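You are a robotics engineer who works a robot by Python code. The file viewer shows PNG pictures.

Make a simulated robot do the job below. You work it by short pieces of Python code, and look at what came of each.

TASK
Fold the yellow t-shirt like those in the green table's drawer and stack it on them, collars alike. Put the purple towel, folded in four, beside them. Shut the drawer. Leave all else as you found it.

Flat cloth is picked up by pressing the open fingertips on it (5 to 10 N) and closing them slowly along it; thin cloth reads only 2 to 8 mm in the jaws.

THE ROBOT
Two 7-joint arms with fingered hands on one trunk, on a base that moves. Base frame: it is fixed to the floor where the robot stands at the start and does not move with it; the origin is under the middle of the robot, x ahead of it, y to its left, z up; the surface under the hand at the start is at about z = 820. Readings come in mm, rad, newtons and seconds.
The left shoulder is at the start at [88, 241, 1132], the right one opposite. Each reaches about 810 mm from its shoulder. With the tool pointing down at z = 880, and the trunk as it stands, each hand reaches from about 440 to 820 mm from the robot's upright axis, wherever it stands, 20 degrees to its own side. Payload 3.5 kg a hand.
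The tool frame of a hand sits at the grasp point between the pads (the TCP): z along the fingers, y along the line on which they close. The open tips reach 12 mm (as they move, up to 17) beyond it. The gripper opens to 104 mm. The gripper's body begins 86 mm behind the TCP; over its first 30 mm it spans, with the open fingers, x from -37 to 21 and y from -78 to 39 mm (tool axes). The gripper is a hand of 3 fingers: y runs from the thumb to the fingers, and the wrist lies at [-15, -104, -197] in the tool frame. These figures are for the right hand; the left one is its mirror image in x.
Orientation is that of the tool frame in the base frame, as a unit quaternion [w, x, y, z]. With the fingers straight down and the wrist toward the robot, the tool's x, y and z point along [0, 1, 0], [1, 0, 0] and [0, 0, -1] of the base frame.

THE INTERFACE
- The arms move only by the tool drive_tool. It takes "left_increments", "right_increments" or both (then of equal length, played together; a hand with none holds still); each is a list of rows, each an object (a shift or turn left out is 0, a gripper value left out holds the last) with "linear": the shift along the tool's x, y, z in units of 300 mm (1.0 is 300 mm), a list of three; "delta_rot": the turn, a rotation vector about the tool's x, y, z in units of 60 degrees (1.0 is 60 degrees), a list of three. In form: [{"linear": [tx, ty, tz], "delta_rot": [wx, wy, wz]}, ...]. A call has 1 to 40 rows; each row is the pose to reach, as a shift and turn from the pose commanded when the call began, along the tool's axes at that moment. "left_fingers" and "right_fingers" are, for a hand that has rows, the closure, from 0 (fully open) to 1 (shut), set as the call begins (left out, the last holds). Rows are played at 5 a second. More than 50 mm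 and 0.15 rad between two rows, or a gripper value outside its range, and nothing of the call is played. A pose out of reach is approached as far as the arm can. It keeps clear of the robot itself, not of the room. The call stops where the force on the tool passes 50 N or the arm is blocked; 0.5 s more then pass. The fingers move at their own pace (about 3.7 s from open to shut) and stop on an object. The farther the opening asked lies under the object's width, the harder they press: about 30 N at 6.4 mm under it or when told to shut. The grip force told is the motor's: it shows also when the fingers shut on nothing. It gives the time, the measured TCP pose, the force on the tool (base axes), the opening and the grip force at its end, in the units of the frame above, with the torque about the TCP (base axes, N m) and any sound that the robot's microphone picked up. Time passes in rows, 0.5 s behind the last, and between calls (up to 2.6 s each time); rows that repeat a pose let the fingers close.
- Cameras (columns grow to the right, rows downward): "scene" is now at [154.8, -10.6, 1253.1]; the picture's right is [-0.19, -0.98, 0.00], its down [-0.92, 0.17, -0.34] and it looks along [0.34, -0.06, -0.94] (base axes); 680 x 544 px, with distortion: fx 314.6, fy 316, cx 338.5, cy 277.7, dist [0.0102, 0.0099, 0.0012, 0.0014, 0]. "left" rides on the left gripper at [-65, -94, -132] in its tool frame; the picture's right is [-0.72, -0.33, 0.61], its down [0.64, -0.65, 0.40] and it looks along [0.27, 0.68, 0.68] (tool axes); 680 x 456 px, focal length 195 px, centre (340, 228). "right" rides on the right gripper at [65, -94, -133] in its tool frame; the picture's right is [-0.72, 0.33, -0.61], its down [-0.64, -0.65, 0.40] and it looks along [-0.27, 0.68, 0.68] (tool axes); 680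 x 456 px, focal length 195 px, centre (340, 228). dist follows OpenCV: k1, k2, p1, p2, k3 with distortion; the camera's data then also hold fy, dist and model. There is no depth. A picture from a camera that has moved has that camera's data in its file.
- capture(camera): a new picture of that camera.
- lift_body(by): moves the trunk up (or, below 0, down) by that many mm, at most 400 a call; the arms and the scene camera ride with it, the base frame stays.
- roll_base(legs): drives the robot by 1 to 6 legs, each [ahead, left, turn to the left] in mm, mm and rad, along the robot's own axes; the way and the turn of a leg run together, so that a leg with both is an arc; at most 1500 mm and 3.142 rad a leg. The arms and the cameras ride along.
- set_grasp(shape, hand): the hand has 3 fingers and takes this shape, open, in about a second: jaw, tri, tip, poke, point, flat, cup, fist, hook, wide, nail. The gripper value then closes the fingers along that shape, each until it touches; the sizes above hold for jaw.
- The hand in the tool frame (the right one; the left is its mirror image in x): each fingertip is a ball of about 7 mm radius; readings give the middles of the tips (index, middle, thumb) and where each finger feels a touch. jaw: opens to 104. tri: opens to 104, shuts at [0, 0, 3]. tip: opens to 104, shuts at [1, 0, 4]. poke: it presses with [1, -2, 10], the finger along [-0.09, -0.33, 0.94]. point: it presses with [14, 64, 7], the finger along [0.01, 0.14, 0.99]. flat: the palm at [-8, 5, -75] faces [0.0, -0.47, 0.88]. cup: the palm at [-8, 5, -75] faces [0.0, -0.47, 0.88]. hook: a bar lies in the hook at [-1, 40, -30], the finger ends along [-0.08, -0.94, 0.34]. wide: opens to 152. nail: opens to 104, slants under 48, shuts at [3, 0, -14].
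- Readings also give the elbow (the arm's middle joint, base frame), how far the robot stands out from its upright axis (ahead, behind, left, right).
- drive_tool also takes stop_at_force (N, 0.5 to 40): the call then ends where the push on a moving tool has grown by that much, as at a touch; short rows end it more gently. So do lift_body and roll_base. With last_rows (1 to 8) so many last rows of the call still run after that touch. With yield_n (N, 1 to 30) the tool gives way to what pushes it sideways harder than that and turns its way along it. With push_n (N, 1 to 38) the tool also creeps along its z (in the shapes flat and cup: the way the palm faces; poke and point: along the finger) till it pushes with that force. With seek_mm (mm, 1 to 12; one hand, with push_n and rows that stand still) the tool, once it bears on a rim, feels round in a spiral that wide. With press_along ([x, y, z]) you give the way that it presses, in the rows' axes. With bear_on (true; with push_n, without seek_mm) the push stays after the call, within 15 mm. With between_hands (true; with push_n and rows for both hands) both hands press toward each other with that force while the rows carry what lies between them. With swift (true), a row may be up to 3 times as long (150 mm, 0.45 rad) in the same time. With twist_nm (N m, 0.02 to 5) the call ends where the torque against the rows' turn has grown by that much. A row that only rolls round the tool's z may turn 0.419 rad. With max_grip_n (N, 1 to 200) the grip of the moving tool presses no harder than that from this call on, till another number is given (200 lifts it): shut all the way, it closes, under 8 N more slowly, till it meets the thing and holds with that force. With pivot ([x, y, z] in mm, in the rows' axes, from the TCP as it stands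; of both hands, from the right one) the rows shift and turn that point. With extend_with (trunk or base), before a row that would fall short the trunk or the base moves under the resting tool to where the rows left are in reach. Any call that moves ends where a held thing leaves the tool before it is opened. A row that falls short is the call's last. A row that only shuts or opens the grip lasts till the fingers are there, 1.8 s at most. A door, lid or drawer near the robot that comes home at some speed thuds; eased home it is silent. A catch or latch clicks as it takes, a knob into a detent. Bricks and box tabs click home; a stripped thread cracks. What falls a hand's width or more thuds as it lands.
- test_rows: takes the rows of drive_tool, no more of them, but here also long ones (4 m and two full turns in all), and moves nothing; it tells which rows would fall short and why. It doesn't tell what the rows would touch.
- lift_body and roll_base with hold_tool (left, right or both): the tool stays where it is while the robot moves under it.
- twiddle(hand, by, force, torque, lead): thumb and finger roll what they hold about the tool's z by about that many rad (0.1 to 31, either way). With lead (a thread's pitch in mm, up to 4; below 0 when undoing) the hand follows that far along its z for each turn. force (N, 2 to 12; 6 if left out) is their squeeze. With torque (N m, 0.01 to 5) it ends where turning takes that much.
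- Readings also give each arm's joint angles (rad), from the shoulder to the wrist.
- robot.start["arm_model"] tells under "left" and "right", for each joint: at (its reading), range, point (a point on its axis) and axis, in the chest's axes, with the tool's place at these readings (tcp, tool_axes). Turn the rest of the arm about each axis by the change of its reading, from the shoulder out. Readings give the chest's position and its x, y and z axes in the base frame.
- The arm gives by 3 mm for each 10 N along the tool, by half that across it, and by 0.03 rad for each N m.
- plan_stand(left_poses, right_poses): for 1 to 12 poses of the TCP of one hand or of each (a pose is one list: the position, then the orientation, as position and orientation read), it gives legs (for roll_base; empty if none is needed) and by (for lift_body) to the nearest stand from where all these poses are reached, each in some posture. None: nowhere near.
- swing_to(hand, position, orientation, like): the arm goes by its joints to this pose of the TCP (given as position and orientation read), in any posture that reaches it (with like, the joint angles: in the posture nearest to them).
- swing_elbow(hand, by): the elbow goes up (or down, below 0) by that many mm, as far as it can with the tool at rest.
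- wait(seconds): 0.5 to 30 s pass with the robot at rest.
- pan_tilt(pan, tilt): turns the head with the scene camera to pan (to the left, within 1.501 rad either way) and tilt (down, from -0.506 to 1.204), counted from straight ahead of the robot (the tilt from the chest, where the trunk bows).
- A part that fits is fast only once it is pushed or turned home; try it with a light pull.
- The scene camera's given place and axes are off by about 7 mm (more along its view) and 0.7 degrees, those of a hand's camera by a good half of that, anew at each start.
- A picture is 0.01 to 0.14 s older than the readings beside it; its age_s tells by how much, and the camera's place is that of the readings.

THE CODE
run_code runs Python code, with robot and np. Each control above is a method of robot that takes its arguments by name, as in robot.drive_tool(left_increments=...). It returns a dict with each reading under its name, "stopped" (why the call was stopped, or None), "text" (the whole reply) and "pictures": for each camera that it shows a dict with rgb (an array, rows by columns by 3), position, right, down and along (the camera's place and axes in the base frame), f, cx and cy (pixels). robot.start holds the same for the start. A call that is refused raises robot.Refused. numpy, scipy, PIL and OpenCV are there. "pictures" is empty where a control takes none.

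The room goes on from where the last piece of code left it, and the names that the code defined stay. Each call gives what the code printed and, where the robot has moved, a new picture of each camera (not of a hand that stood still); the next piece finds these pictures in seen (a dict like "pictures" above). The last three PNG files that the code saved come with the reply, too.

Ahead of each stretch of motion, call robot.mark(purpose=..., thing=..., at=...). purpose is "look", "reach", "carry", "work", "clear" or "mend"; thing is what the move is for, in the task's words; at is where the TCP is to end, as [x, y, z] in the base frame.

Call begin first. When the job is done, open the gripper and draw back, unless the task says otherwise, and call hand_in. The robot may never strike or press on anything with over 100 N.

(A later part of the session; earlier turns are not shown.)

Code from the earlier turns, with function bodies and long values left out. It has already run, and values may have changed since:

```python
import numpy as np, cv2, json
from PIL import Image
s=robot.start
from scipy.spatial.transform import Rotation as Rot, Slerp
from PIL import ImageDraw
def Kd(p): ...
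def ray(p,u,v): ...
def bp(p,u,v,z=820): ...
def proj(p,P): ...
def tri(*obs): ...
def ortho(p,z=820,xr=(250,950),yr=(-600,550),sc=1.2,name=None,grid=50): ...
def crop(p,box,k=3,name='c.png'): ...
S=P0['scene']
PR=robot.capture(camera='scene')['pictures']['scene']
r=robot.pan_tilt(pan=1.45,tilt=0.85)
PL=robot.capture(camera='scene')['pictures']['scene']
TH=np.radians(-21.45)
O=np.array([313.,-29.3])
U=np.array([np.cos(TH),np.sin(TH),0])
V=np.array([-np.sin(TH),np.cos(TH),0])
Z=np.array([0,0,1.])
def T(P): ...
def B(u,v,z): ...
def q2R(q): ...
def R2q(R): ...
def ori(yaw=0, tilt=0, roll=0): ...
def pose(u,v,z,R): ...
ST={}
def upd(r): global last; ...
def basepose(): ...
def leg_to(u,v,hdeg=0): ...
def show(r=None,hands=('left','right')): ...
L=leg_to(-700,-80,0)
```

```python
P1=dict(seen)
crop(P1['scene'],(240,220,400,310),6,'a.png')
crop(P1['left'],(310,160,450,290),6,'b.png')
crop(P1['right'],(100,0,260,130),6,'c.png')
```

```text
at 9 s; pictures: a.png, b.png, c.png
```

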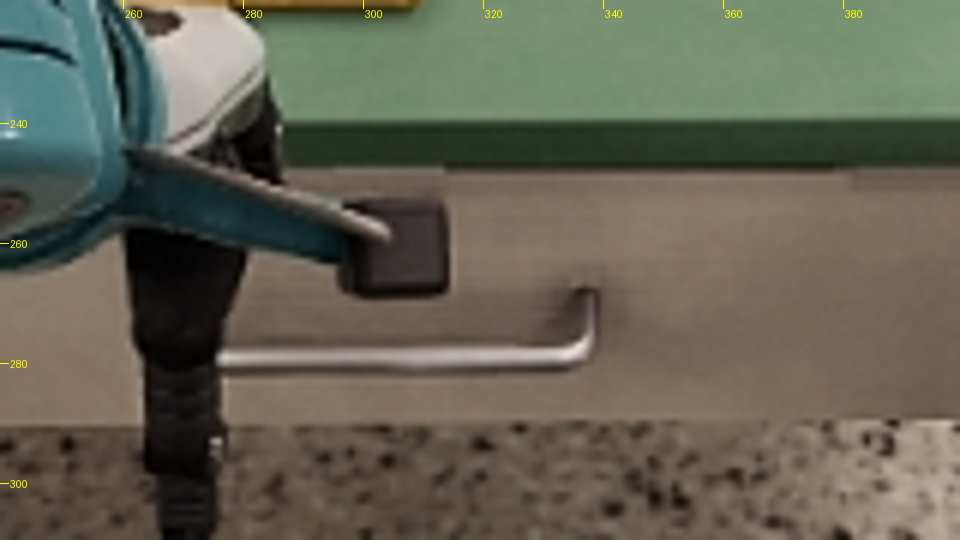

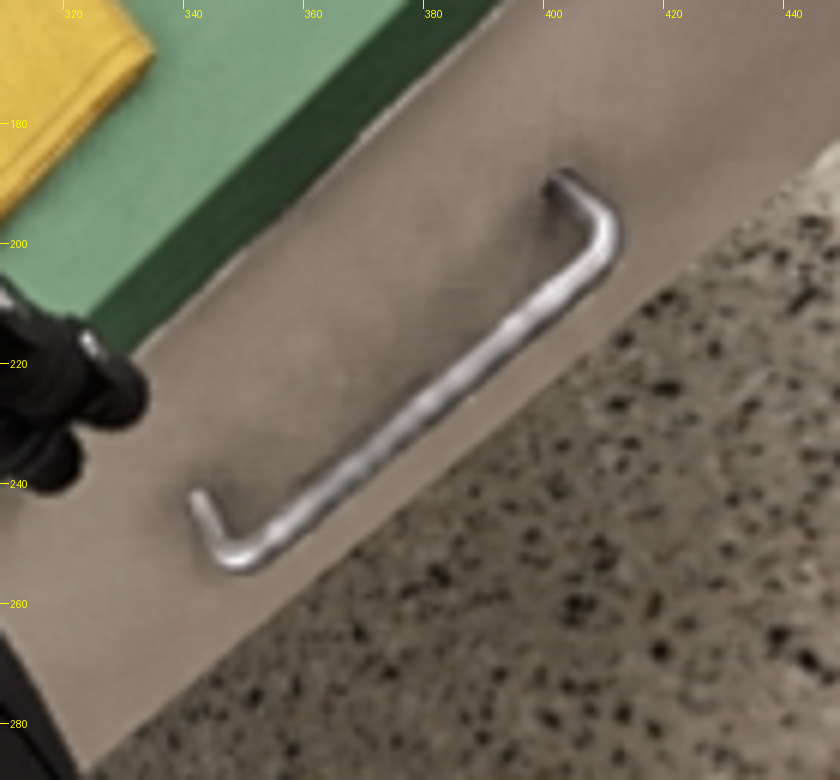

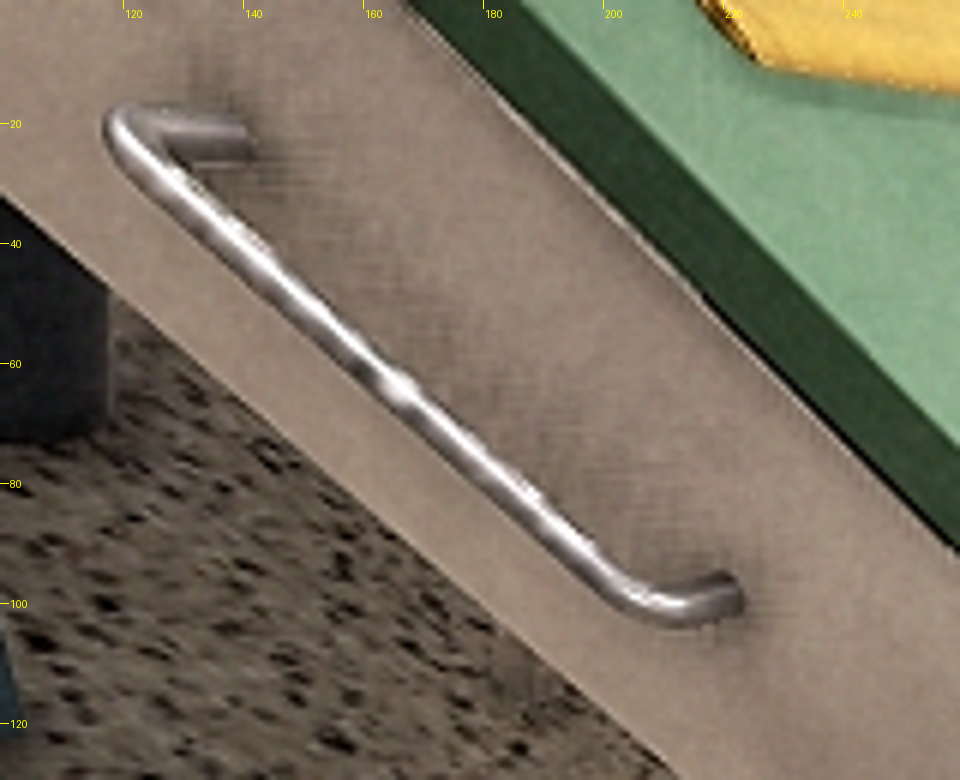

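```python
S1,L1,R1=P1['scene'],P1['left'],P1['right']
def tt(*o):
    X,e=tri(*o);print(T(X),e);return T(X)
tt((S1,337,268.5),(L1,402.5,190),(R1,221,98.5),(S,375.5,303))
tt((S1,337,268.5),(L1,402.5,190),(R1,221,98.5))
tt((L1,342,242),(R1,139.5,23),(S,287.5,287))
tt((L1,342,242),(R1,139.5,23))
print('bends')
tt((S1,335,278),(L1,409.5,200),(R1,208,99.5),(S,372,319))
tt((S1,335,278),(L1,409.5,200),(R1,208,99.5))
tt((L1,348,252),(R1,120,20.5),(S,286,303))
tt((L1,348,252),(R1,120,20.5))
print('hemR');tt((S1,310,220),(L1,335.5,168),(R1,226,11),(S,349,240))
print('FR');tt((S1,508,238),(R1,385,197),(S,654,336))
print('drawer BR');tt((S1,434,289),(R1,303,205),(L1,527,120))
print([T(bp(S1,*uv)) for uv in [(508,238),(447,122),(180,123),(290,239.5),(310,220),(347,149),(176,149)]])
```

```text
[  5.3 -76.9 716.5] [4.2, 1.6, 2.6, 0.7]
[  6.4 -76.8 715.6] [4.0, 1.5, 2.8]
[  5.  87. 716.] [5.0, 1.6, 3.7]
[ 14.8  96.2 707. ] [0.4, 0.4]
bends
[-24.6 -73.1 716.9] [3.0, 2.8, 1.5, 1.7]
[-23.3 -72.3 715.5] [3.3, 2.1, 1.3]
[-27.3  83.5 719. ] [5.2, 1.1, 5.8]
[-22.   91.6 712.4] [0.3, 0.3]
hemR
[ 64.6 -13.8 821.4] [3.7, 5.5, 2.7, 1.4]
FR
[  -0.3 -446.3  821.4] [3.4, 2.1, 3.8]
drawer BR
[   7.5 -336.5  631.9] [4.1, 1.3, 3.0]
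[array([   0.3, -450.8,  820. ]), array([ 588.2, -457.5,  820. ]), array([589.8, 448.5, 820. ]), array([  0.7,  22.9, 820. ]), array([ 67.3, -17.3, 820. ]), array([ 405. , -112.4,  820. ]), array([408.7, 403. , 820. ])]
at 9 s; pictures: none, as the robot has not moved
```

```python
from scipy.interpolate import PchipInterpolator
def cur(h): return T(ST[h+'_position']), q2R(ST[h+'_orientation'])
def sample(ways,step=40,rstep=0.12,ease=True,n=None,smooth=True):
    # ways: dict hand -> list of (uvz, R or None); all lists equally long; start pose is prepended
    W={}
    for h,w in ways.items():
        p0,R0=cur(h);ps=[p0];Rs=[R0]
        for p,R in w:
            ps.append(np.array(p,float) if p is not None else ps[-1]);Rs.append(R if R is not None else Rs[-1])
        W[h]=(np.array(ps),Rs)
    m=len(next(iter(W.values()))[0])
    seg=np.array([max(max(np.linalg.norm(ps[i+1]-ps[i])/step,(Rs[i].inv()*Rs[i+1]).magnitude()/rstep) for ps,Rs in W.values()) for i in range(m-1)])
    seg=np.maximum(seg,1e-3);t=np.r_[0,np.cumsum(seg)]
    N=n or max(1,int(np.ceil(t[-1]+(1.0 if ease and t[-1]>1.5 else 0))))
    while True:
        w=np.ones(N)
        if ease and N>=3: w[0]=0.55;w[-1]=0.45
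        tt_=np.cumsum(w)/w.sum()*t[-1];tt_[-1]=t[-1]
        out={};ok=True
        for h,(ps,Rs) in W.items():
            P=PchipInterpolator(t,ps,axis=0)(tt_) if (smooth and m>2) else np.stack([np.interp(tt_,t,ps[:,k]) for k in range(3)],1)
            RR=Slerp(t,Rot.concatenate(Rs))(np.clip(tt_,0,t[-1]))
            out[h]=[(P[i],RR[i]) for i in range(N)]
            pp=np.vstack([ps[:1],P]);rr=[Rs[0]]+[RR[i] for i in range(N)]
            if np.linalg.norm(np.diff(pp,axis=0),axis=1).max()>49 or max((rr[i].inv()*rr[i+1]).magnitude() for i in range(N))>0.147: ok=False
        if ok or n: return out
        N+=1
def rows_of(h,pl):
    p0,R0=cur(h);Ri=R0.inv();b0=B(*p0)
    return [dict(linear=(Ri.apply(B(*p)-b0)/300).tolist(),delta_rot=((Ri*R).as_rotvec()/(np.pi/3)).tolist()) for p,R in pl]
def move(left=None,right=None,lf=None,rf=None,step=40,rstep=0.12,hold=0,test=False,ease=True,n=None,smooth=True,quiet=False,**kw):
    ways={h:w for h,w in (('left',left),('right',right)) if w is not None}
    pl=sample(ways,step,rstep,ease,n,smooth);a={}
    for h in pl: a[h+'_increments']=rows_of(h,pl[h]+[pl[h][-1]]*hold)
    if test:
        r=robot.test_rows(**a);print('TEST',len(next(iter(a.values()))),'rows:',r['text'][:700]);return r
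    if lf is not None:a['left_fingers']=lf
    if rf is not None:a['right_fingers']=rf
    r=upd(robot.drive_tool(**a,**kw))
    if not quiet: show(r,tuple(pl))
    return r
def clos(g): return float(np.clip(1-g/104.,0,1))
def mark(purpose,thing,p): robot.mark(purpose=purpose,thing=thing,at=[round(float(a),1) for a in B(*p)])
for tilt in (40,50):
    Rh=ori(0,tilt);zt=np.array([np.sin(np.radians(tilt)),0,-np.cos(np.radians(tilt))]);H=np.array([-29,5,716.])
    move(left=[(H-70*zt,Rh),(H+4*zt,Rh)],test=True)
    move(left=[(H-70*zt,Rh),(H+4*zt,Rh),(H+[-330,0,0],Rh)],test=True)
```

```text
TEST 9 rows: left hand would fall short: row 5, 6, 7, 8, 9 (row 5: joint 3, 5 at its end (1 is at the shoulder); short by 7.0 mm and 0.035 rad; another posture of the arm reaches the last pose; with extend_with the robot looks for a place from which the rows are in reach)
left fingertips at the last pose, as now bent (base frame): [[331.0, -37.0, 748.0], [339.0, -22.0, 747.0], [250.0, 1.0, 673.0]]
TEST 29 rows: left hand would fall short: row 8, 9, 10, 11, 12, 13, 14, 15, 16, 17, 18, 19, 20, 21, 22, 23, 24, 25, 26, 27, 28, 29 (row 8: joint 3, 5 at its end (1 is at the shoulder); short by 5.0 mm and 0.017 rad; another posture of the arm reaches the last pose; with extend_with the robot looks for a place from which the rows are in reach)
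left fingertips at the last pose, as now bent (base frame): [[22.0, 84.0, 751.0], [29.0, 99.0, 751.0], [-60.0, 123.0, 677.0]]
TEST 11 rows: left hand would fall short: row 6, 7, 8, 9, 10, 11 (row 6: joint 3, 5 at its end (1 is at the shoulder); short by 21.0 mm and 0.105 rad; another posture of the arm reaches the last pose; with extend_with the robot looks for a place from which the rows are in reach)
left fingertips at the last pose, as now bent (base frame): [[326.0, -35.0, 756.0], [333.0, -20.0, 756.0], [257.0, -1.0, 667.0]]
TEST 33 rows: left hand would fall short: row 9, 10, 11, 12, 13, 14, 15, 16, 17, 18, 19, 20, 21, 22, 23, 24, 25, 26, 27, 28, 29, 30, 31, 32, 33 (row 9: joint 3, 5 at its end (1 is at the shoulder); short by 8.0 mm and 0.035 rad; another posture of the arm reaches the last pose; with extend_with the robot looks for a place from which the rows are in reach)
left fingertips at the last pose, as now bent (base frame): [[16.0, 86.0, 759.0], [23.0, 102.0, 759.0], [-53.0, 120.0, 670.0]]
at 9 s; pictures: scene
```

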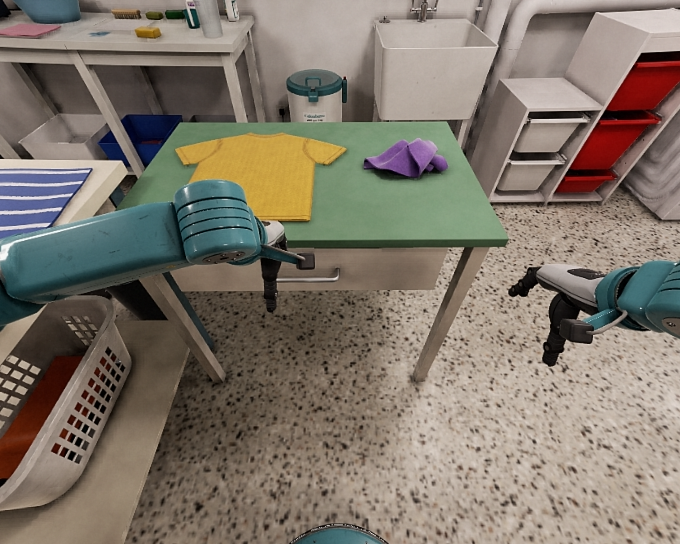

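```python
AM=s['arm_model']
def chest_now():
    return np.array(ST['chest position']),np.array(ST['chest axes']).T   # columns = axes
def chest_at(u,v,hdeg=0,fwd=66.4,z=1135.5,pitch=0.192):
    Rz=Rot.from_rotvec(Z*(TH+np.radians(hdeg)));Rc=(Rz*Rot.from_rotvec([0,pitch,0])).as_matrix()
    return B(u,v,z)+Rz.apply([fwd,0,0]),Rc
def rodr(a,t):
    K=np.array([[0,-a[2],a[1]],[a[2],0,-a[0]],[-a[1],a[0],0]]);return np.eye(3)+np.sin(t)*K+(1-np.cos(t))*K@K
AMn={h:dict(at=np.array(m['at']),rng=np.array(m['range']),pt=np.array(m['point']),ax=np.array(m['axis'])/np.linalg.norm(m['axis'],axis=1)[:,None],tcp=np.array(m['tcp']),R=Rot.from_matrix(np.array(m['tool_axes']).T).as_matrix()) for h,m in AM.items()}
def fk(h,q,ch):
    m=AMn[h];R=ch[1].copy();t=ch[0].copy();pts=[];axs=[]
    for i in range(7):
        pts.append(R@m['pt'][i]+t);axs.append(R@m['ax'][i])
        Ri=rodr(m['ax'][i],q[i]-m['at'][i]);t=t+R@(m['pt'][i]-Ri@m['pt'][i]);R=R@Ri
    return R@m['tcp']+t,R@m['R'],np.array(pts),np.array(axs)
def ik(h,p,Rt,q0,ch,it=60,center=0.02,marg=0.03):
    m=AMn[h];q=np.array(q0,float);P=B(*p);Rm=Rt.as_matrix();lo=m['rng'][:,0]+marg;hi=m['rng'][:,1]-marg
    mid=(lo+hi)/2;half=(hi-lo)/2
    for k in range(it):
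        x,R,pts,axs=fk(h,q,ch);e=np.r_[(P-x)/300,Rot.from_matrix(Rm@R.T).as_rotvec()]
        if np.abs(e).max()<1e-3 and k>5:break
        J=np.vstack([np.cross(axs,x-pts).T/300,axs.T])
        for _ in range(2):
            Jp=J.T@np.linalg.inv(J@J.T+2e-3*np.eye(6))
            dq=Jp@e+(np.eye(7)-Jp@J)@(-center*((q-mid)/half)**5*5)*(k<it-15)
            bl=((q<=lo+1e-6)&(dq<0))|((q>=hi-1e-6)&(dq>0))
            if not bl.any():break
            J=J.copy();J[:,bl]=0
        q=np.clip(q+np.clip(dq,-.3,.3),lo,hi)
    x,R,pts,axs=fk(h,q,ch)
    return q,np.linalg.norm(P-x),Rot.from_matrix(Rm@R.T).magnitude(),T(pts[3])
def margin(h,q): m=AMn[h]['rng'];return float(np.minimum(q-m[:,0],m[:,1]-q).min())
x,R,pts,_=fk('left',ST['left_joint angles'],chest_now());print(x,ST['left_position'],pts[3],ST['left_elbow'])
rng=np.random.default_rng(0)
def allsol(h,p,Rt,ch,n=30):
    m=AMn[h]['rng'];out=[]
    for _ in range(n):
        q,e,er,el=ik(h,p,Rt,rng.uniform(m[:,0],m[:,1]),ch,it=80)
        if e<3 and er<.02 and not any(np.abs(q-o[0]).max()<.5 for o in out): out.append((q,el))
    for q,el in out: print('   ',np.round(q,2).tolist(),'marg %.2f'%margin(h,q),'elbow',el)
    return out
for h in ('left','right'):
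  for tilt in (30,45):
    for u in (-29,-330):
        print(h,tilt,u);allsol(h,[u,5,716],ori(0,tilt),chest_now(),20)
```

```text
[158.9  59.7 893.4] [158.9, 59.4, 893.6] [  97.6  387.7 1047.3] [98.0, 387.0, 1047.0]
left 30 -29
    [0.6, 0.02, -0.55, 1.22, 2.49, 0.64, -2.16] marg 0.37 elbow [-463.   152.3  864.4]
    [0.88, 0.26, -1.15, 1.22, -0.47, -0.85, 1.47] marg 0.66 elbow [-407.1  213.2  907.7]
    [0.5, -0.35, 0.02, 1.22, -0.61, -0.39, 0.3] marg 0.05 elbow [-492.8   60.4  870.2]
left 30 -330
    [-0.6, -0.37, -0.29, 2.09, -0.76, -0.21, 0.31] marg 0.03 elbow [-785.1   50.4  916.1]
    [0.62, 0.54, -1.72, 2.09, -0.81, -1.66, 1.69] marg 0.35 elbow [-494.5  294.9  881.7]
    [-0.27, 0.23, -0.73, 2.09, -1.15, -0.85, 1.15] marg 0.42 elbow [-719.3  214.5  855.5]
    [0.19, 0.51, -1.26, 2.09, 2.14, 1.34, -1.7] marg 0.42 elbow [-595.3  288.6  855.6]
left 45 -29
    [0.47, -0.17, -0.24, 1.1, 1.43, 0.3, -1.48] marg 0.23 elbow [-499.1  104.5  854.2]
    [1.22, 0.21, -2.0, 1.1, -0.49, -1.15, 2.26] marg 0.56 elbow [-354.2  199.1  965.6]
    [0.74, 0.19, -1.07, 1.1, 2.08, 0.79, -1.31] marg 0.59 elbow [-435.6  195.7  882.6]
    [0.45, -0.37, 0.1, 1.1, 0.53, 0.12, -0.91] marg 0.03 elbow [-506.7   56.5  866.2]
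    [0.45, -0.36, 0.08, 1.1, -2.54, -0.12, 2.17] marg 0.04 elbow [-506.7   58.5  865.4]
    [0.47, -0.15, -0.28, 1.1, -1.66, -0.33, 1.65] marg 0.25 elbow [-497.2  110.6  853.7]
    [1.07, 0.25, -1.71, 1.1, 2.47, 1.06, -1.03] marg 0.40 elbow [-376.7  209.6  937.9]
left 45 -330
    [-0.6, -0.37, -0.21, 1.9, -0.15, 0.28, -0.27] marg 0.03 elbow [-786.5   52.3  916.3]
    [-0.53, -0.14, -0.38, 1.9, 0.76, 0.36, -1.06] marg 0.26 elbow [-783.1  113.4  891.8]
    [-0.01, 0.44, -1.12, 1.9, 1.67, 1.16, -1.47] marg 0.61 elbow [-647.3  270.6  851.1]
    [0.65, 0.48, -1.9, 1.9, -1.08, -1.77, 1.85] marg 0.24 elbow [-488.1  277.7  876.3]
    [0.02, 0.45, -1.16, 1.9, -1.46, -1.2, 1.68] marg 0.61 elbow [-639.6  273.5  851.2]
right 30 -29
    [1.07, -0.37, -1.38, 0.41, -0.52, -0.78, 1.76] marg 0.03 elbow [-397.9 -183.4  962.2]
    [1.05, -0.37, -1.32, 0.42, 2.57, 0.78, -1.4] marg 0.03 elbow [-399.2 -183.7  960.4]
right 30 -330
    [-0.3, -0.34, -0.78, 1.65, 1.53, 0.74, -1.94] marg 0.07 elbow [-723.3 -196.9  877.2]
    [1.23, -0.3, -2.32, 1.65, 0.1, -1.95, 2.32] marg 0.05 elbow [-377.4 -209.7  970.8]
    [-0.34, -0.37, -0.75, 1.65, -1.66, -0.69, 1.21] marg 0.03 elbow [-729.3 -188.1  884.3]
    [0.38, -0.0, -1.47, 1.65, -0.97, -1.52, 1.45] marg 0.40 elbow [-550.4 -288.4  836.2]
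right 45 -29
right 45 -330
    [0.65, -0.06, -1.9, 1.46, 2.22, 1.8, -1.34] marg 0.21 elbow [-485.5 -272.9  859.4]
    [0.04, -0.08, -1.17, 1.46, -1.63, -1.17, 1.61] marg 0.32 elbow [-644.9 -265.5  835.1]
    [-0.06, -0.13, -1.05, 1.46, 1.38, 1.05, -1.51] marg 0.27 elbow [-670.8 -252.   841.9]
    [-0.35, -0.37, -0.68, 1.46, 0.8, 0.69, -1.27] marg 0.03 elbow [-732.1 -189.1  885.1]
at 9 s; pictures: none, as the robot has not moved
```

```python
def track(h,pl,q0,ch,verbose=False):
    q=np.array(q0);worst=0;mm=9;out=[]
    for p,R in pl:
        q,e,er,el=ik(h,p,R,q,ch,it=40,center=0.02)
        worst=max(worst,e,er*200);mm=min(mm,margin(h,q));out.append(q)
        if verbose:print(p,np.round(q,2).tolist(),round(e,1),el)
    return worst,mm,out
H=np.array([-29,5,716.])
for tilt in (15,25,35):
  for roll in (-30,0,30):
    Rh=ori(0,tilt,roll);zt=np.array([Rh.as_matrix()[:,2]@a for a in (U,V,Z)])
    w=[(H-70*zt,Rh),(H+4*zt,Rh),(H+[-300,0,0],Rh)]
    pl=sample({'left':w})['left'];wo,mm,qs=track('left',pl,ST['left_joint angles'],chest_now())
    print(tilt,roll,zt.round(2).tolist(),'worst %.1f marg %.2f'%(wo,mm),np.round(qs[-1],2).tolist())
# joint-linear swing
Rh=ori(0,45);zt=np.array([.707,0,-.707])
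for pre in (H-70*zt,H-130*zt):
    q1,e,er,el=ik('left',pre,Rh,[0.88,0.26,-1.15,1.22,-0.47,-0.85,1.47],chest_now());print(np.round(q1,2).tolist(),e)
    q0=np.array(ST['left_joint angles'])
    for t in np.linspace(0,1,11):
        x,R,pts,_=fk('left',q0+(q1-q0)*t,chest_now());print('  ',T(x),T(pts[5]))
```

```text
15 -30 [0.22, -0.5, -0.84] worst 0.1 marg 0.03 [-0.38, 0.08, -0.22, 2.19, -2.83, 0.63, -2.97]
15 0 [0.26, -0.0, -0.97] worst 6.0 marg 0.03 [1.6, 0.01, -2.54, 2.19, -2.83, 1.76, -0.49]
15 30 [0.22, 0.5, -0.84] worst 0.1 marg 0.06 [1.51, -0.21, -2.43, 1.89, -2.38, 1.95, -0.8]
25 -30 [0.37, -0.5, -0.78] worst 1.5 marg 0.03 [-0.41, 0.18, -0.28, 2.11, -2.83, 0.32, -2.97]
25 0 [0.42, -0.0, -0.91] worst 18.3 marg 0.03 [1.52, -0.08, -2.54, 2.13, -2.83, 1.96, -0.46]
25 30 [0.37, 0.5, -0.78] worst 8.4 marg 0.03 [1.52, -0.33, -2.54, 1.83, -2.31, 1.98, -0.64]
35 -30 [0.5, -0.5, -0.71] worst 21.3 marg 0.03 [-0.4, 0.27, -0.34, 2.01, -2.83, 0.01, -2.97]
35 0 [0.57, -0.0, -0.82] worst 35.6 marg 0.03 [1.51, -0.12, -2.54, 2.05, -2.83, 1.98, -0.47]
35 30 [0.5, 0.5, -0.71] worst 31.3 marg 0.03 [1.55, -0.37, -2.54, 1.78, -2.28, 1.98, -0.61]
[0.73, 0.37, -1.18, 1.54, -0.84, -1.02, 1.63] 0.004197247471929548
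   [-176.    26.5  893.4] [-280.4   42.5 1090.6]
   [-200.5  -49.2  876.1] [-272.1   39.2 1068.8]
   [-221.  -113.5  885.4] [-265.5   36.2 1045.6]
   [-225.9 -158.7  912. ] [-260.9   33.4 1021.2]
   [-210.7 -180.9  941.3] [-258.2   30.8  995.8]
   [-178.8 -180.6  959.3] [-257.7   28.5  969.4]
   [-139.4 -161.8  956.9] [-259.5   26.4  942.4]
   [-102.7 -129.8  931.9] [-263.7   24.5  914.8]
   [-77.  -89.5 887.5] [-270.5   22.8  886.9]
   [-67.9 -44.1 829.9] [-279.8   21.3  858.9]
   [-78.5   5.  765.5] [-291.8   20.1  831.1]
[0.67, 0.44, -1.16, 1.82, -0.79, -1.16, 1.47] 0.005444392218632411
   [-176.    26.5  893.4] [-280.4   42.5 1090.6]
   [-210.   -53.6  878.4] [-278.9   39.9 1069.6]
   [-242.  -120.5  893.9] [-278.8   37.3 1048.1]
   [-257.6 -165.9  930.3] [-280.2   34.9 1026.3]
   [-250.1 -186.3  971.2] [-283.1   32.5 1004.3]
   [-221.9 -182.9  999.9] [-287.5   30.2  982.1]
   [-182.4 -160.7 1005.3] [-293.6   28.   960. ]
   [-143.6 -126.1  983.7] [-301.3   25.9  937.9]
   [-116.3  -84.6  938.5] [-310.6   23.9  916.1]
   [-107.4  -40.3  877. ] [-321.6   21.9  894.5]
   [-120.9    5.   807.9] [-334.2   20.1  873.5]
at 9 s; pictures: none, as the robot has not moved
```

```python
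Rh=ori(0,45);zt=np.array([.7071,0,-.7071]);H=np.array([-28,5,716.])
pre=H-100*zt
q1,e,er,el=ik('left',pre,Rh,[0.73,0.37,-1.18,1.54,-0.84,-1.02,1.63],chest_now())
mark("reach","drawer handle",H)
upd(robot.swing_to(hand='left',position=B(*pre).tolist(),orientation=R2q(Rh),like=q1.tolist()));show(hands=('left',))
move(left=[(H-40*zt,Rh)],lf=clos(40),n=9)
move(left=[(H+4*zt,Rh),(H+[-330,0,0],Rh)],test=True)
```

```text
t 13.4 stopped None base [-701.8  -73.    -0.6] chest [-298.9, 129.4, 1135.4] trunk [-229.0, 525.0]
  left T [-99.    4.8 786.3] F [-1.2  2.2  1.5] gap 103.8 grip 0.1 elbow [-454.8  257.8  886. ] q [0.7, 0.41, -1.16, 1.68, -0.81, -1.1, 1.54]
t 15.5 stopped None base [-701.8  -73.    -0.6] chest [-299.0, 129.5, 1135.5] trunk [-229.0, 525.0]
  left T [-56.8   4.5 744.3] F [-1.5  2.6  1.1] gap 38.4 grip 0.0 elbow [-439.9  228.2  886. ] q [0.74, 0.31, -1.16, 1.37, -0.9, -0.94, 1.7]
  extra {"left joints allow a turn about the tool's z of": [5.76, -2.443]}
TEST 19 rows: every row is in reach
left fingertips at the last pose, as now bent (base frame): [[1.0, 95.0, 731.0], [8.0, 110.0, 732.0], [-32.0, 114.0, 694.0]]
at 16 s; pictures: scene, left
```

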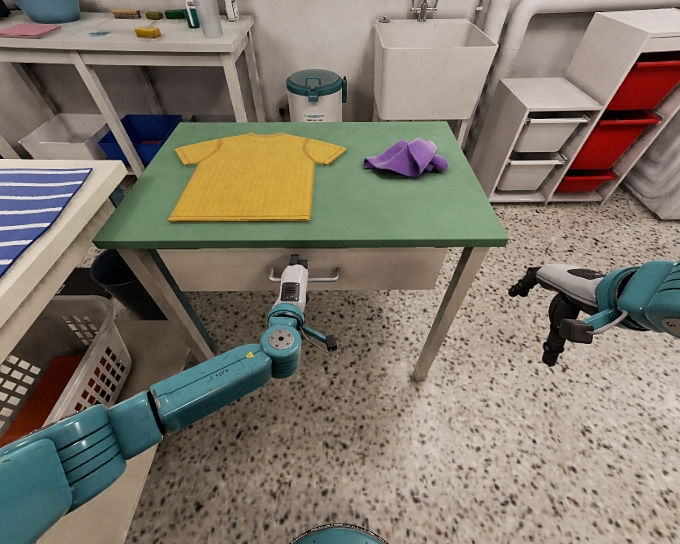

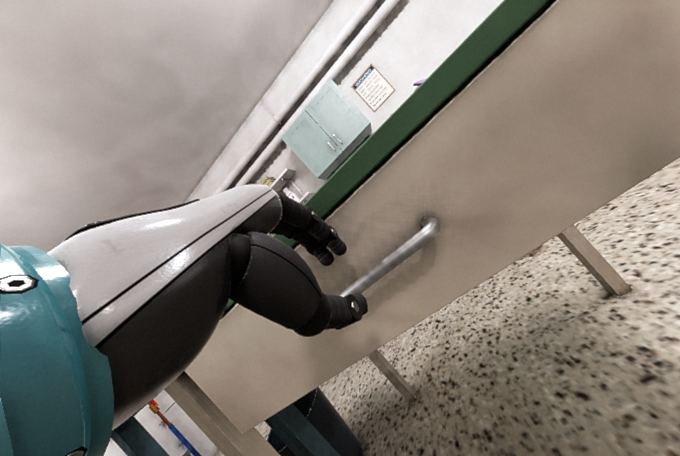

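```python
P2=dict(seen);L2=P2['left'];S2=P2['scene']
def overlay(p,pts,name,box=None,k=3):
    box=box or (0,0,p['rgb'].shape[1],p['rgb'].shape[0])
    crop(p,box,k,name);I=Image.open(name);D=ImageDraw.Draw(I)
    for q in pts:
        u,v=proj(p,B(*q))[0];x,y=(u-box[0]+.5)*k,(v-box[1]+.5)*k;D.ellipse([x-3,y-3,x+3,y+3],outline=(255,0,0),width=2)
    I.save(name)
tips=lambda h:[T(np.array(ST[h+'_position'])+q2R(ST[h+'_orientation']).apply(t)) for t in ST[h+'_fingertips']]
overlay(L2,[(-28,v,716) for v in (-70,-40,0,40)]+[(6,-77,716)]+tips('left'),'a.png',(280,180,470,340),5)
tt((L2,431,229),(S1,335,278),(L1,409.5,200),(R1,208,99.5),(S,372,319))
print(ST['left_fingertips'])
```

```text
[-24.  -72.9 715.7] [0.9, 3.4, 2.4, 1.2, 2.0]
[[-6.3, 25.9, 4.1], [10.6, 26.9, 4.5], [0.7, -27.3, 2.4]]
at 16 s; pictures: a.png
```

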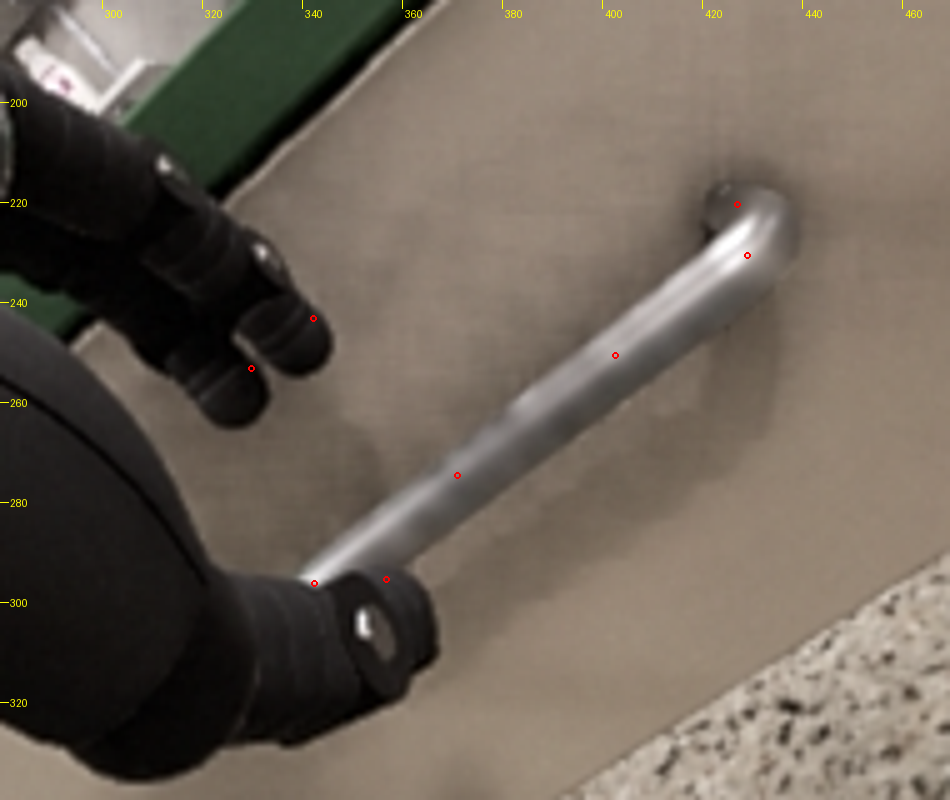

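```python
H=np.array([-28,5,717.])
move(left=[(H+4*zt,Rh)],lf=clos(28),n=4,stop_at_force=8)
move(left=[(None,None)],lf=1.0,n=1,hold=2,max_grip_n=40)
print(last['text'])
```

```text
t 17.8 stopped None base [-701.8  -73.    -0.6] chest [-299.7, 129.9, 1135.5] trunk [-229.0, 525.0]
  left T [-27.2   4.6 717.1] F [-8.4  3.5  4. ] gap 28.2 grip 0.1 elbow [-425.4  199.5  890. ] q [0.79, 0.21, -1.16, 1.08, -1.03, -0.83, 1.9]
  extra {'left_touch': [None, [10.9, 37.7, -1.1], None], "left joints allow a turn about the tool's z of": [3.316, -1.745]}
t 19.7 stopped None base [-701.7  -73.    -0.6] chest [-298.2, 129.4, 1135.3] trunk [-229.0, 525.0]
  left T [-24.7   6.2 712.1] F [-0.3  2.7 -0.9] gap 0.3 grip 30.2 elbow [-424.7  197.7  890. ] q [0.8, 0.2, -1.17, 1.06, -1.03, -0.82, 1.91]
  extra {'left_mean force': [-1.58, 3.53, 1.71], 'left_touch': [[-7.6, 4.8, -12.0], [8.6, 0.0, -3.5], [-1.0, -4.5, -5.7]], 'right_mean force': [-0.15, 0.31, 0.47], "left joints allow a turn about the tool's z of": [3.316, -1.745]}
t: 19.7
left_position: [292.3, -14.5, 712.1]
left_orientation: [0.318, 0.764, 0.517, 0.217]
left_ft_force: [0.7, 2.6, -0.9]
left_mean force: [-1.58, 3.53, 1.71]
left_torque: [-0.04, 0.16, -0.28]
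left_finger_gap: 0.3
left_gripper_force: 30.2
left_shape: jaw
left_fingertips: [[-6.4, 2.2, 2.6], [10.9, 0.4, 0.3], [0.2, -5.6, 1.6]]
left_touch: [[-7.6, 4.8, -12.0], [8.6, 0.0, -3.5], [-1.0, -4.5, -5.7]]
left_joint angles: [0.796, 0.204, -1.166, 1.061, -1.033, -0.822, 1.908]
left_elbow: [-10.0, 310.0, 890.0]
right_position: [-65.6, -277.5, 885.6]
right_orientation: [0.0, 0.83, 0.558, 0.0]
right_ft_force: [-0.1, 0.3, 0.4]
right_mean force: [-0.15, 0.31, 0.47]
right_torque: [-0.03, 0.0, -0.02]
right_finger_gap: 103.8
right_gripper_force: 0.0
right_shape: jaw
right_fingertips: [[6.1, 58.2, 3.0], [-10.9, 58.7, 4.6], [0.3, -58.7, 1.5]]
right_joint angles: [0.564, 1.182, -0.443, 2.428, -2.374, 1.435, -2.192]
right_elbow: [-410.0, -381.0, 1024.0]
left joints allow a turn about the tool's z of: [3.316, -1.745]
trunk travel left (down, up): [-229.0, 525.0]
robot x, y, heading: [-366.8, 159.4, -0.385]
stands out: [690.0, 240.0, 350.0, 590.0]
chest position: [-298.2, 129.4, 1135.3]
chest axes: [[0.9092, -0.3695, -0.1917], [0.3765, 0.9264, -0.0002], [0.1776, -0.072, 0.9815]]
head pan, tilt: [0.002, 0.85]
at 20 s; pictures: scene, left
```

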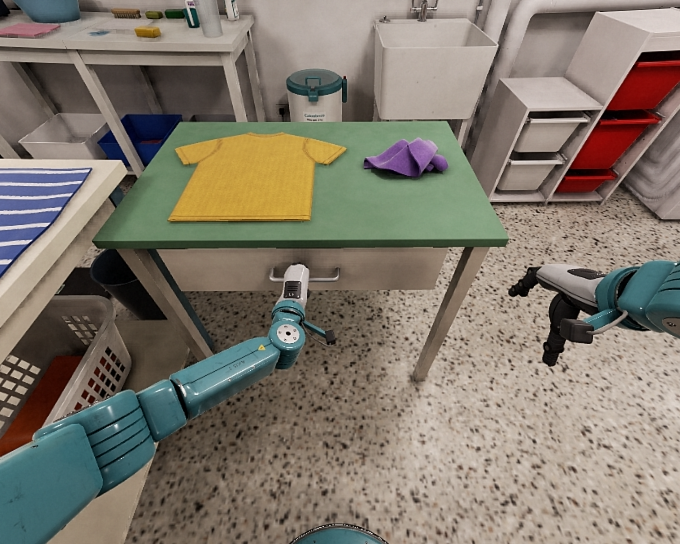

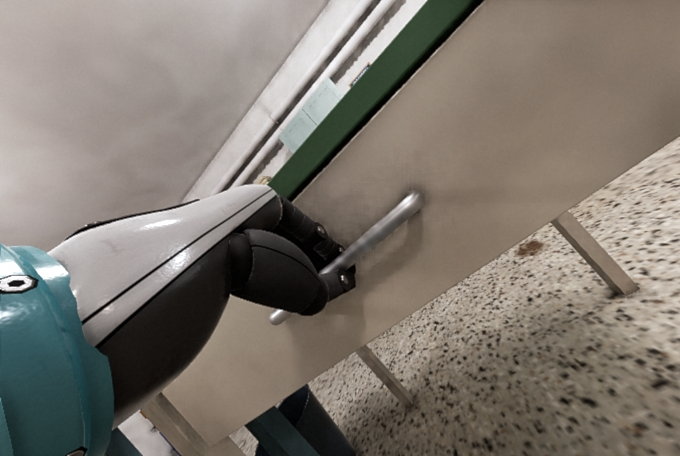

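```python
p,_=cur('left');G0=p.copy()
mark("work","drawer",p+[-300,0,0])
move(left=[(p+[-230,0,0],Rh)],step=22,yield_n=8)
```

```text
t 22.6 stopped None base [-701.8  -73.    -0.6] chest [-298.2, 129.2, 1135.4] trunk [-229.0, 525.0]
  left T [-252.2    5.9  712. ] F [ 2.9  1.1 -2.9] gap 0.0 grip 29.5 elbow [-565.8  272.3  851. ] q [0.29, 0.46, -1.22, 1.8, -1.23, -1.2, 1.7]
  extra {'left_touch': [[-6.9, 5.0, -11.1], [11.7, 1.8, -5.7], [-1.1, -5.2, -5.8]], "left joints allow a turn about the tool's z of": [5.411, -1.222]}
at 23 s; pictures: scene, left
```

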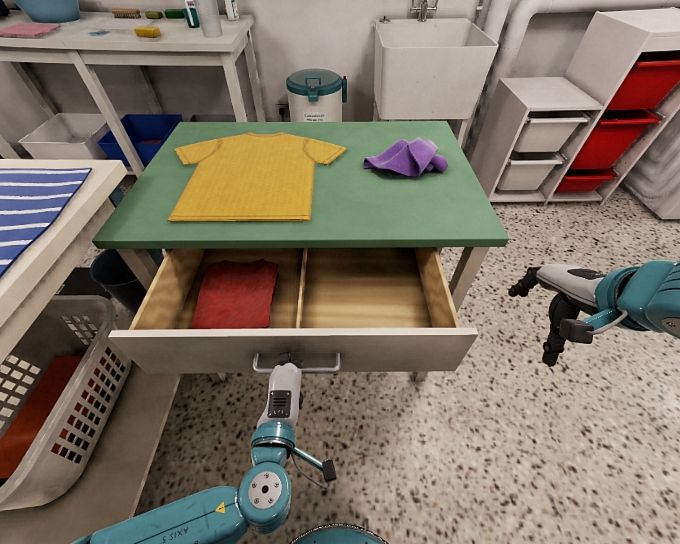

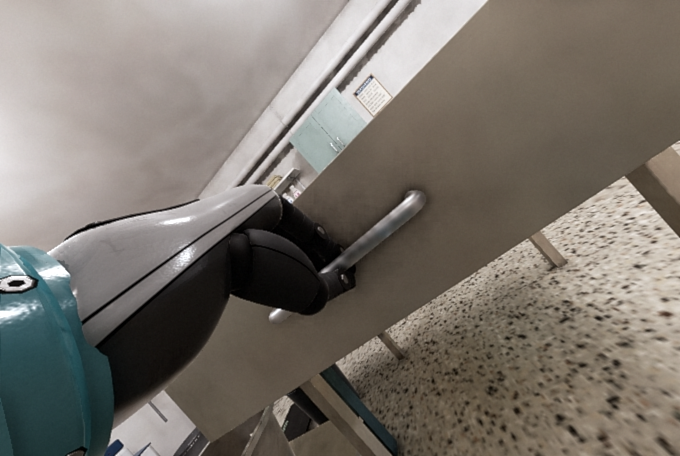

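```python
P3=dict(seen);S3=P3['scene']
crop(S3,(150,235,330,345),7,'a.png')
for z in (650,670,690):
    print(z,[T(bp(S3,*uv,z)) for uv in [(206,264),(278,264),(268,327),(191,327)]])
```

```text
650 [array([ 92.5, 282.6, 650. ]), array([ 90.2,  83.7, 650. ]), array([-112.6,   83.4,  650. ]), array([-110.3,  263.2,  650. ])]
670 [array([ 73.2, 271.1, 670. ]), array([ 71. ,  78.5, 670. ]), array([-125.3,   78.3,  670. ]), array([-123.1,  252.4,  670. ])]
690 [array([ 54. , 259.7, 690. ]), array([ 51.8,  73.4, 690. ]), array([-138. ,   73.2,  690. ]), array([-135.9,  241.6,  690. ])]
at 23 s; pictures: a.png
```

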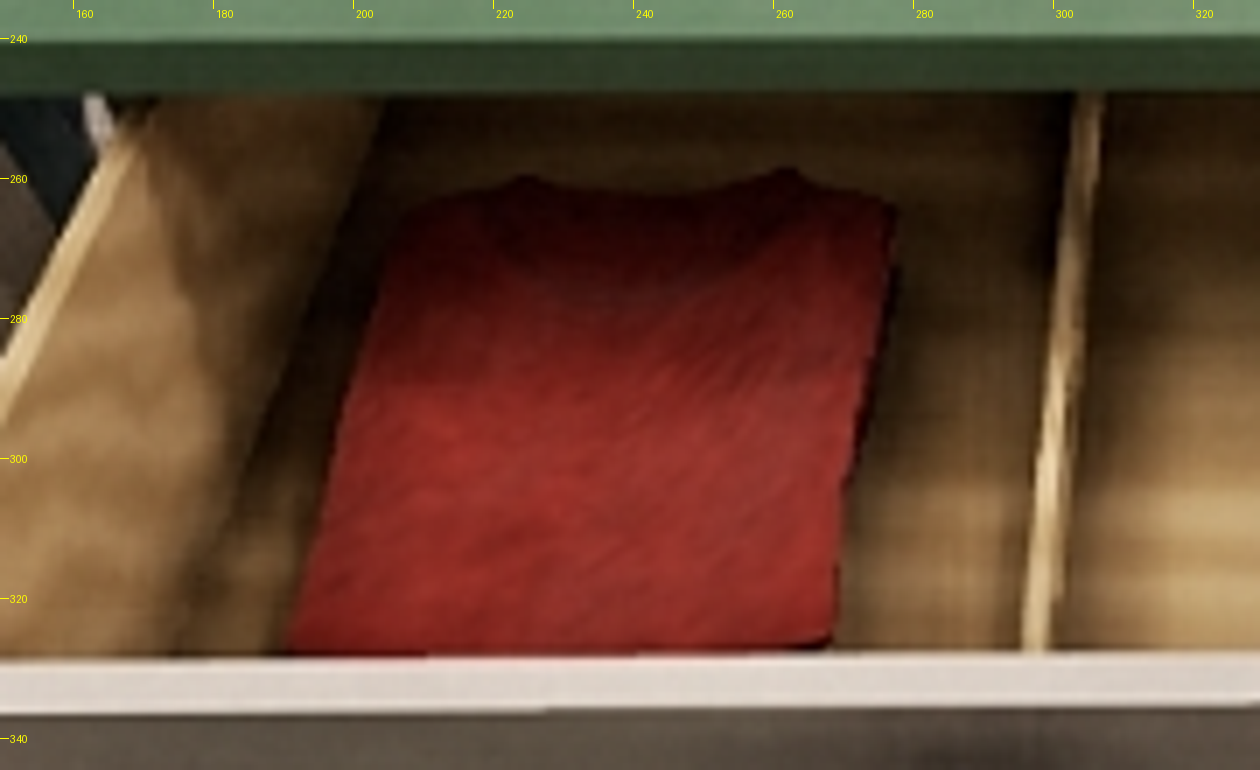

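```python
def avg(cam,n=6):
    ps=[robot.capture(camera=cam)['pictures'][cam] for _ in range(n)]
    p=dict(ps[-1]);p['rgb']=np.mean([q['rgb'].astype(float) for q in ps],0).round().astype(np.uint8);return p
def gam(p,g=0.5):
    q=dict(p);q['rgb']=(255*(p['rgb']/255.)**g).astype(np.uint8);return q
S3=avg('scene');crop(gam(S3,.5),(170,240,310,340),9,'a.png')
```

```text
at 23 s; pictures: a.png
```

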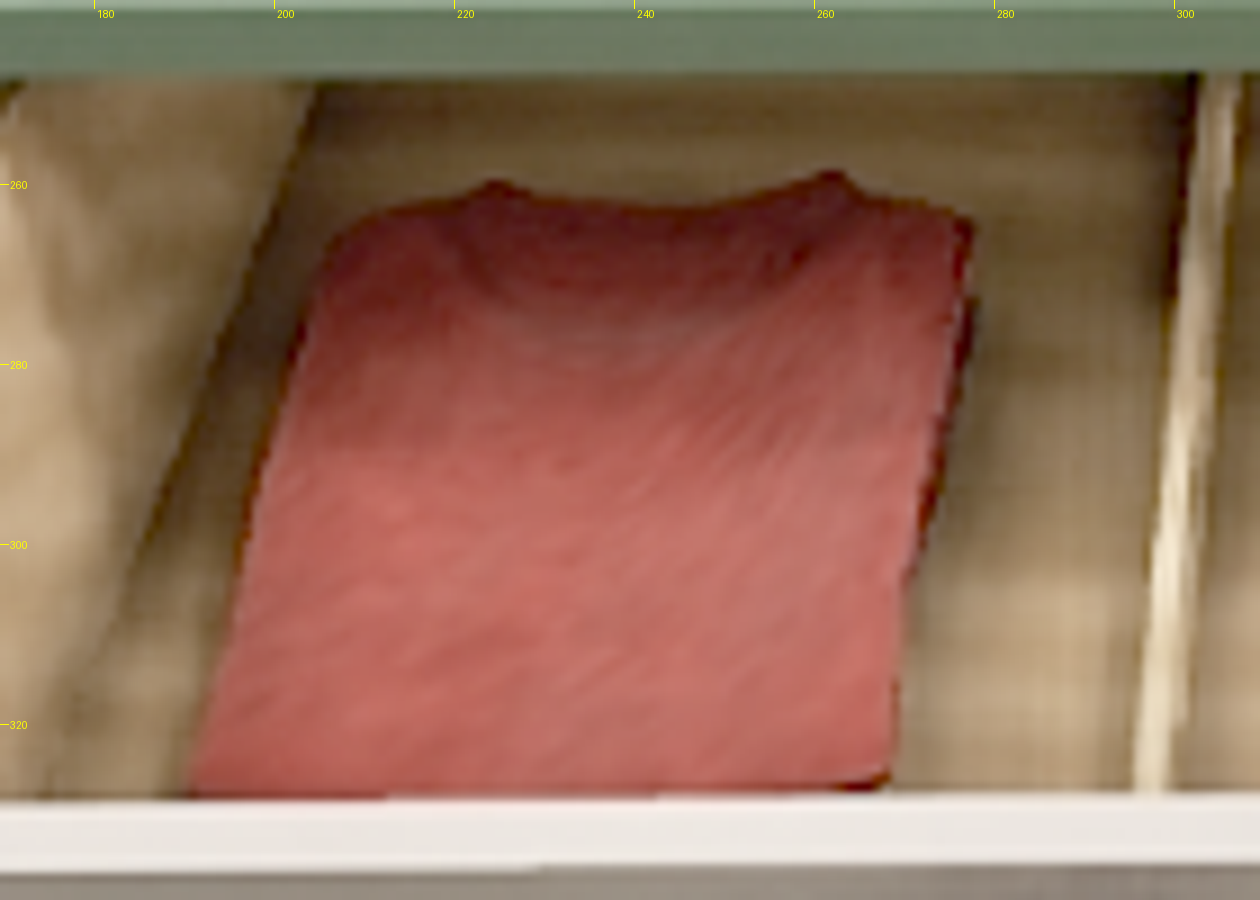

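```python
p,_=cur('left')
mark("work","drawer",p+[-110,0,0])
move(left=[(p+[-110,0,0],Rh)],step=12,stop_at_force=15)
```

```text
t 27.4 stopped None base [-701.8  -73.    -0.6] chest [-298.2, 129.2, 1135.2] trunk [-229.0, 525.0]
  left T [-361.8    5.9  712. ] F [ 2.9  1.  -3.5] gap 0.0 grip 29.9 elbow [-626.6  284.9  854. ] q [0.09, 0.5, -1.34, 1.91, -1.46, -1.36, 1.72]
  extra {'left_touch': [[-6.8, 6.1, -11.5], [12.4, 1.0, -6.1], [-1.2, -4.8, -6.2]], "left joints allow a turn about the tool's z of": [4.887, -0.873]}
at 27 s; pictures: scene, left
```

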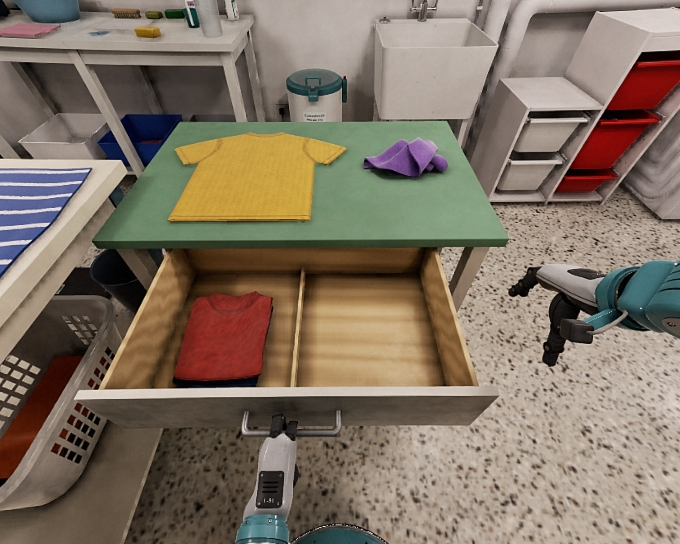

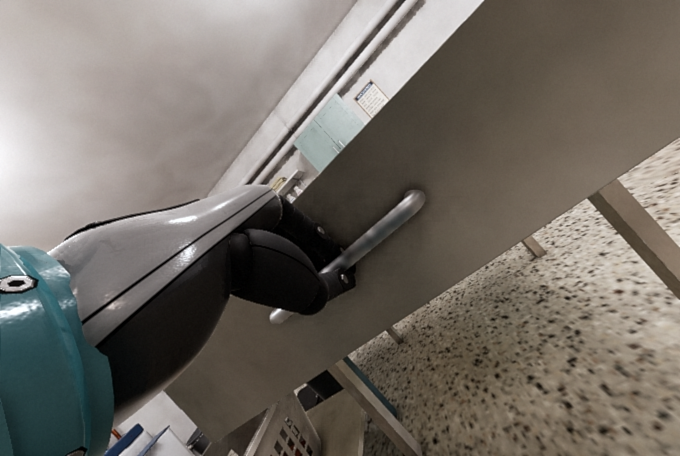

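```python
S4=avg('scene');crop(gam(S4,.6),(160,280,300,400),8,'a.png')
crop(gam(S4,.7),(70,230,510,440),3,'b.png')
crop(S4,(350,125,460,190),10,'c.png')
```

```text
at 27 s; pictures: a.png, b.png, c.png
```

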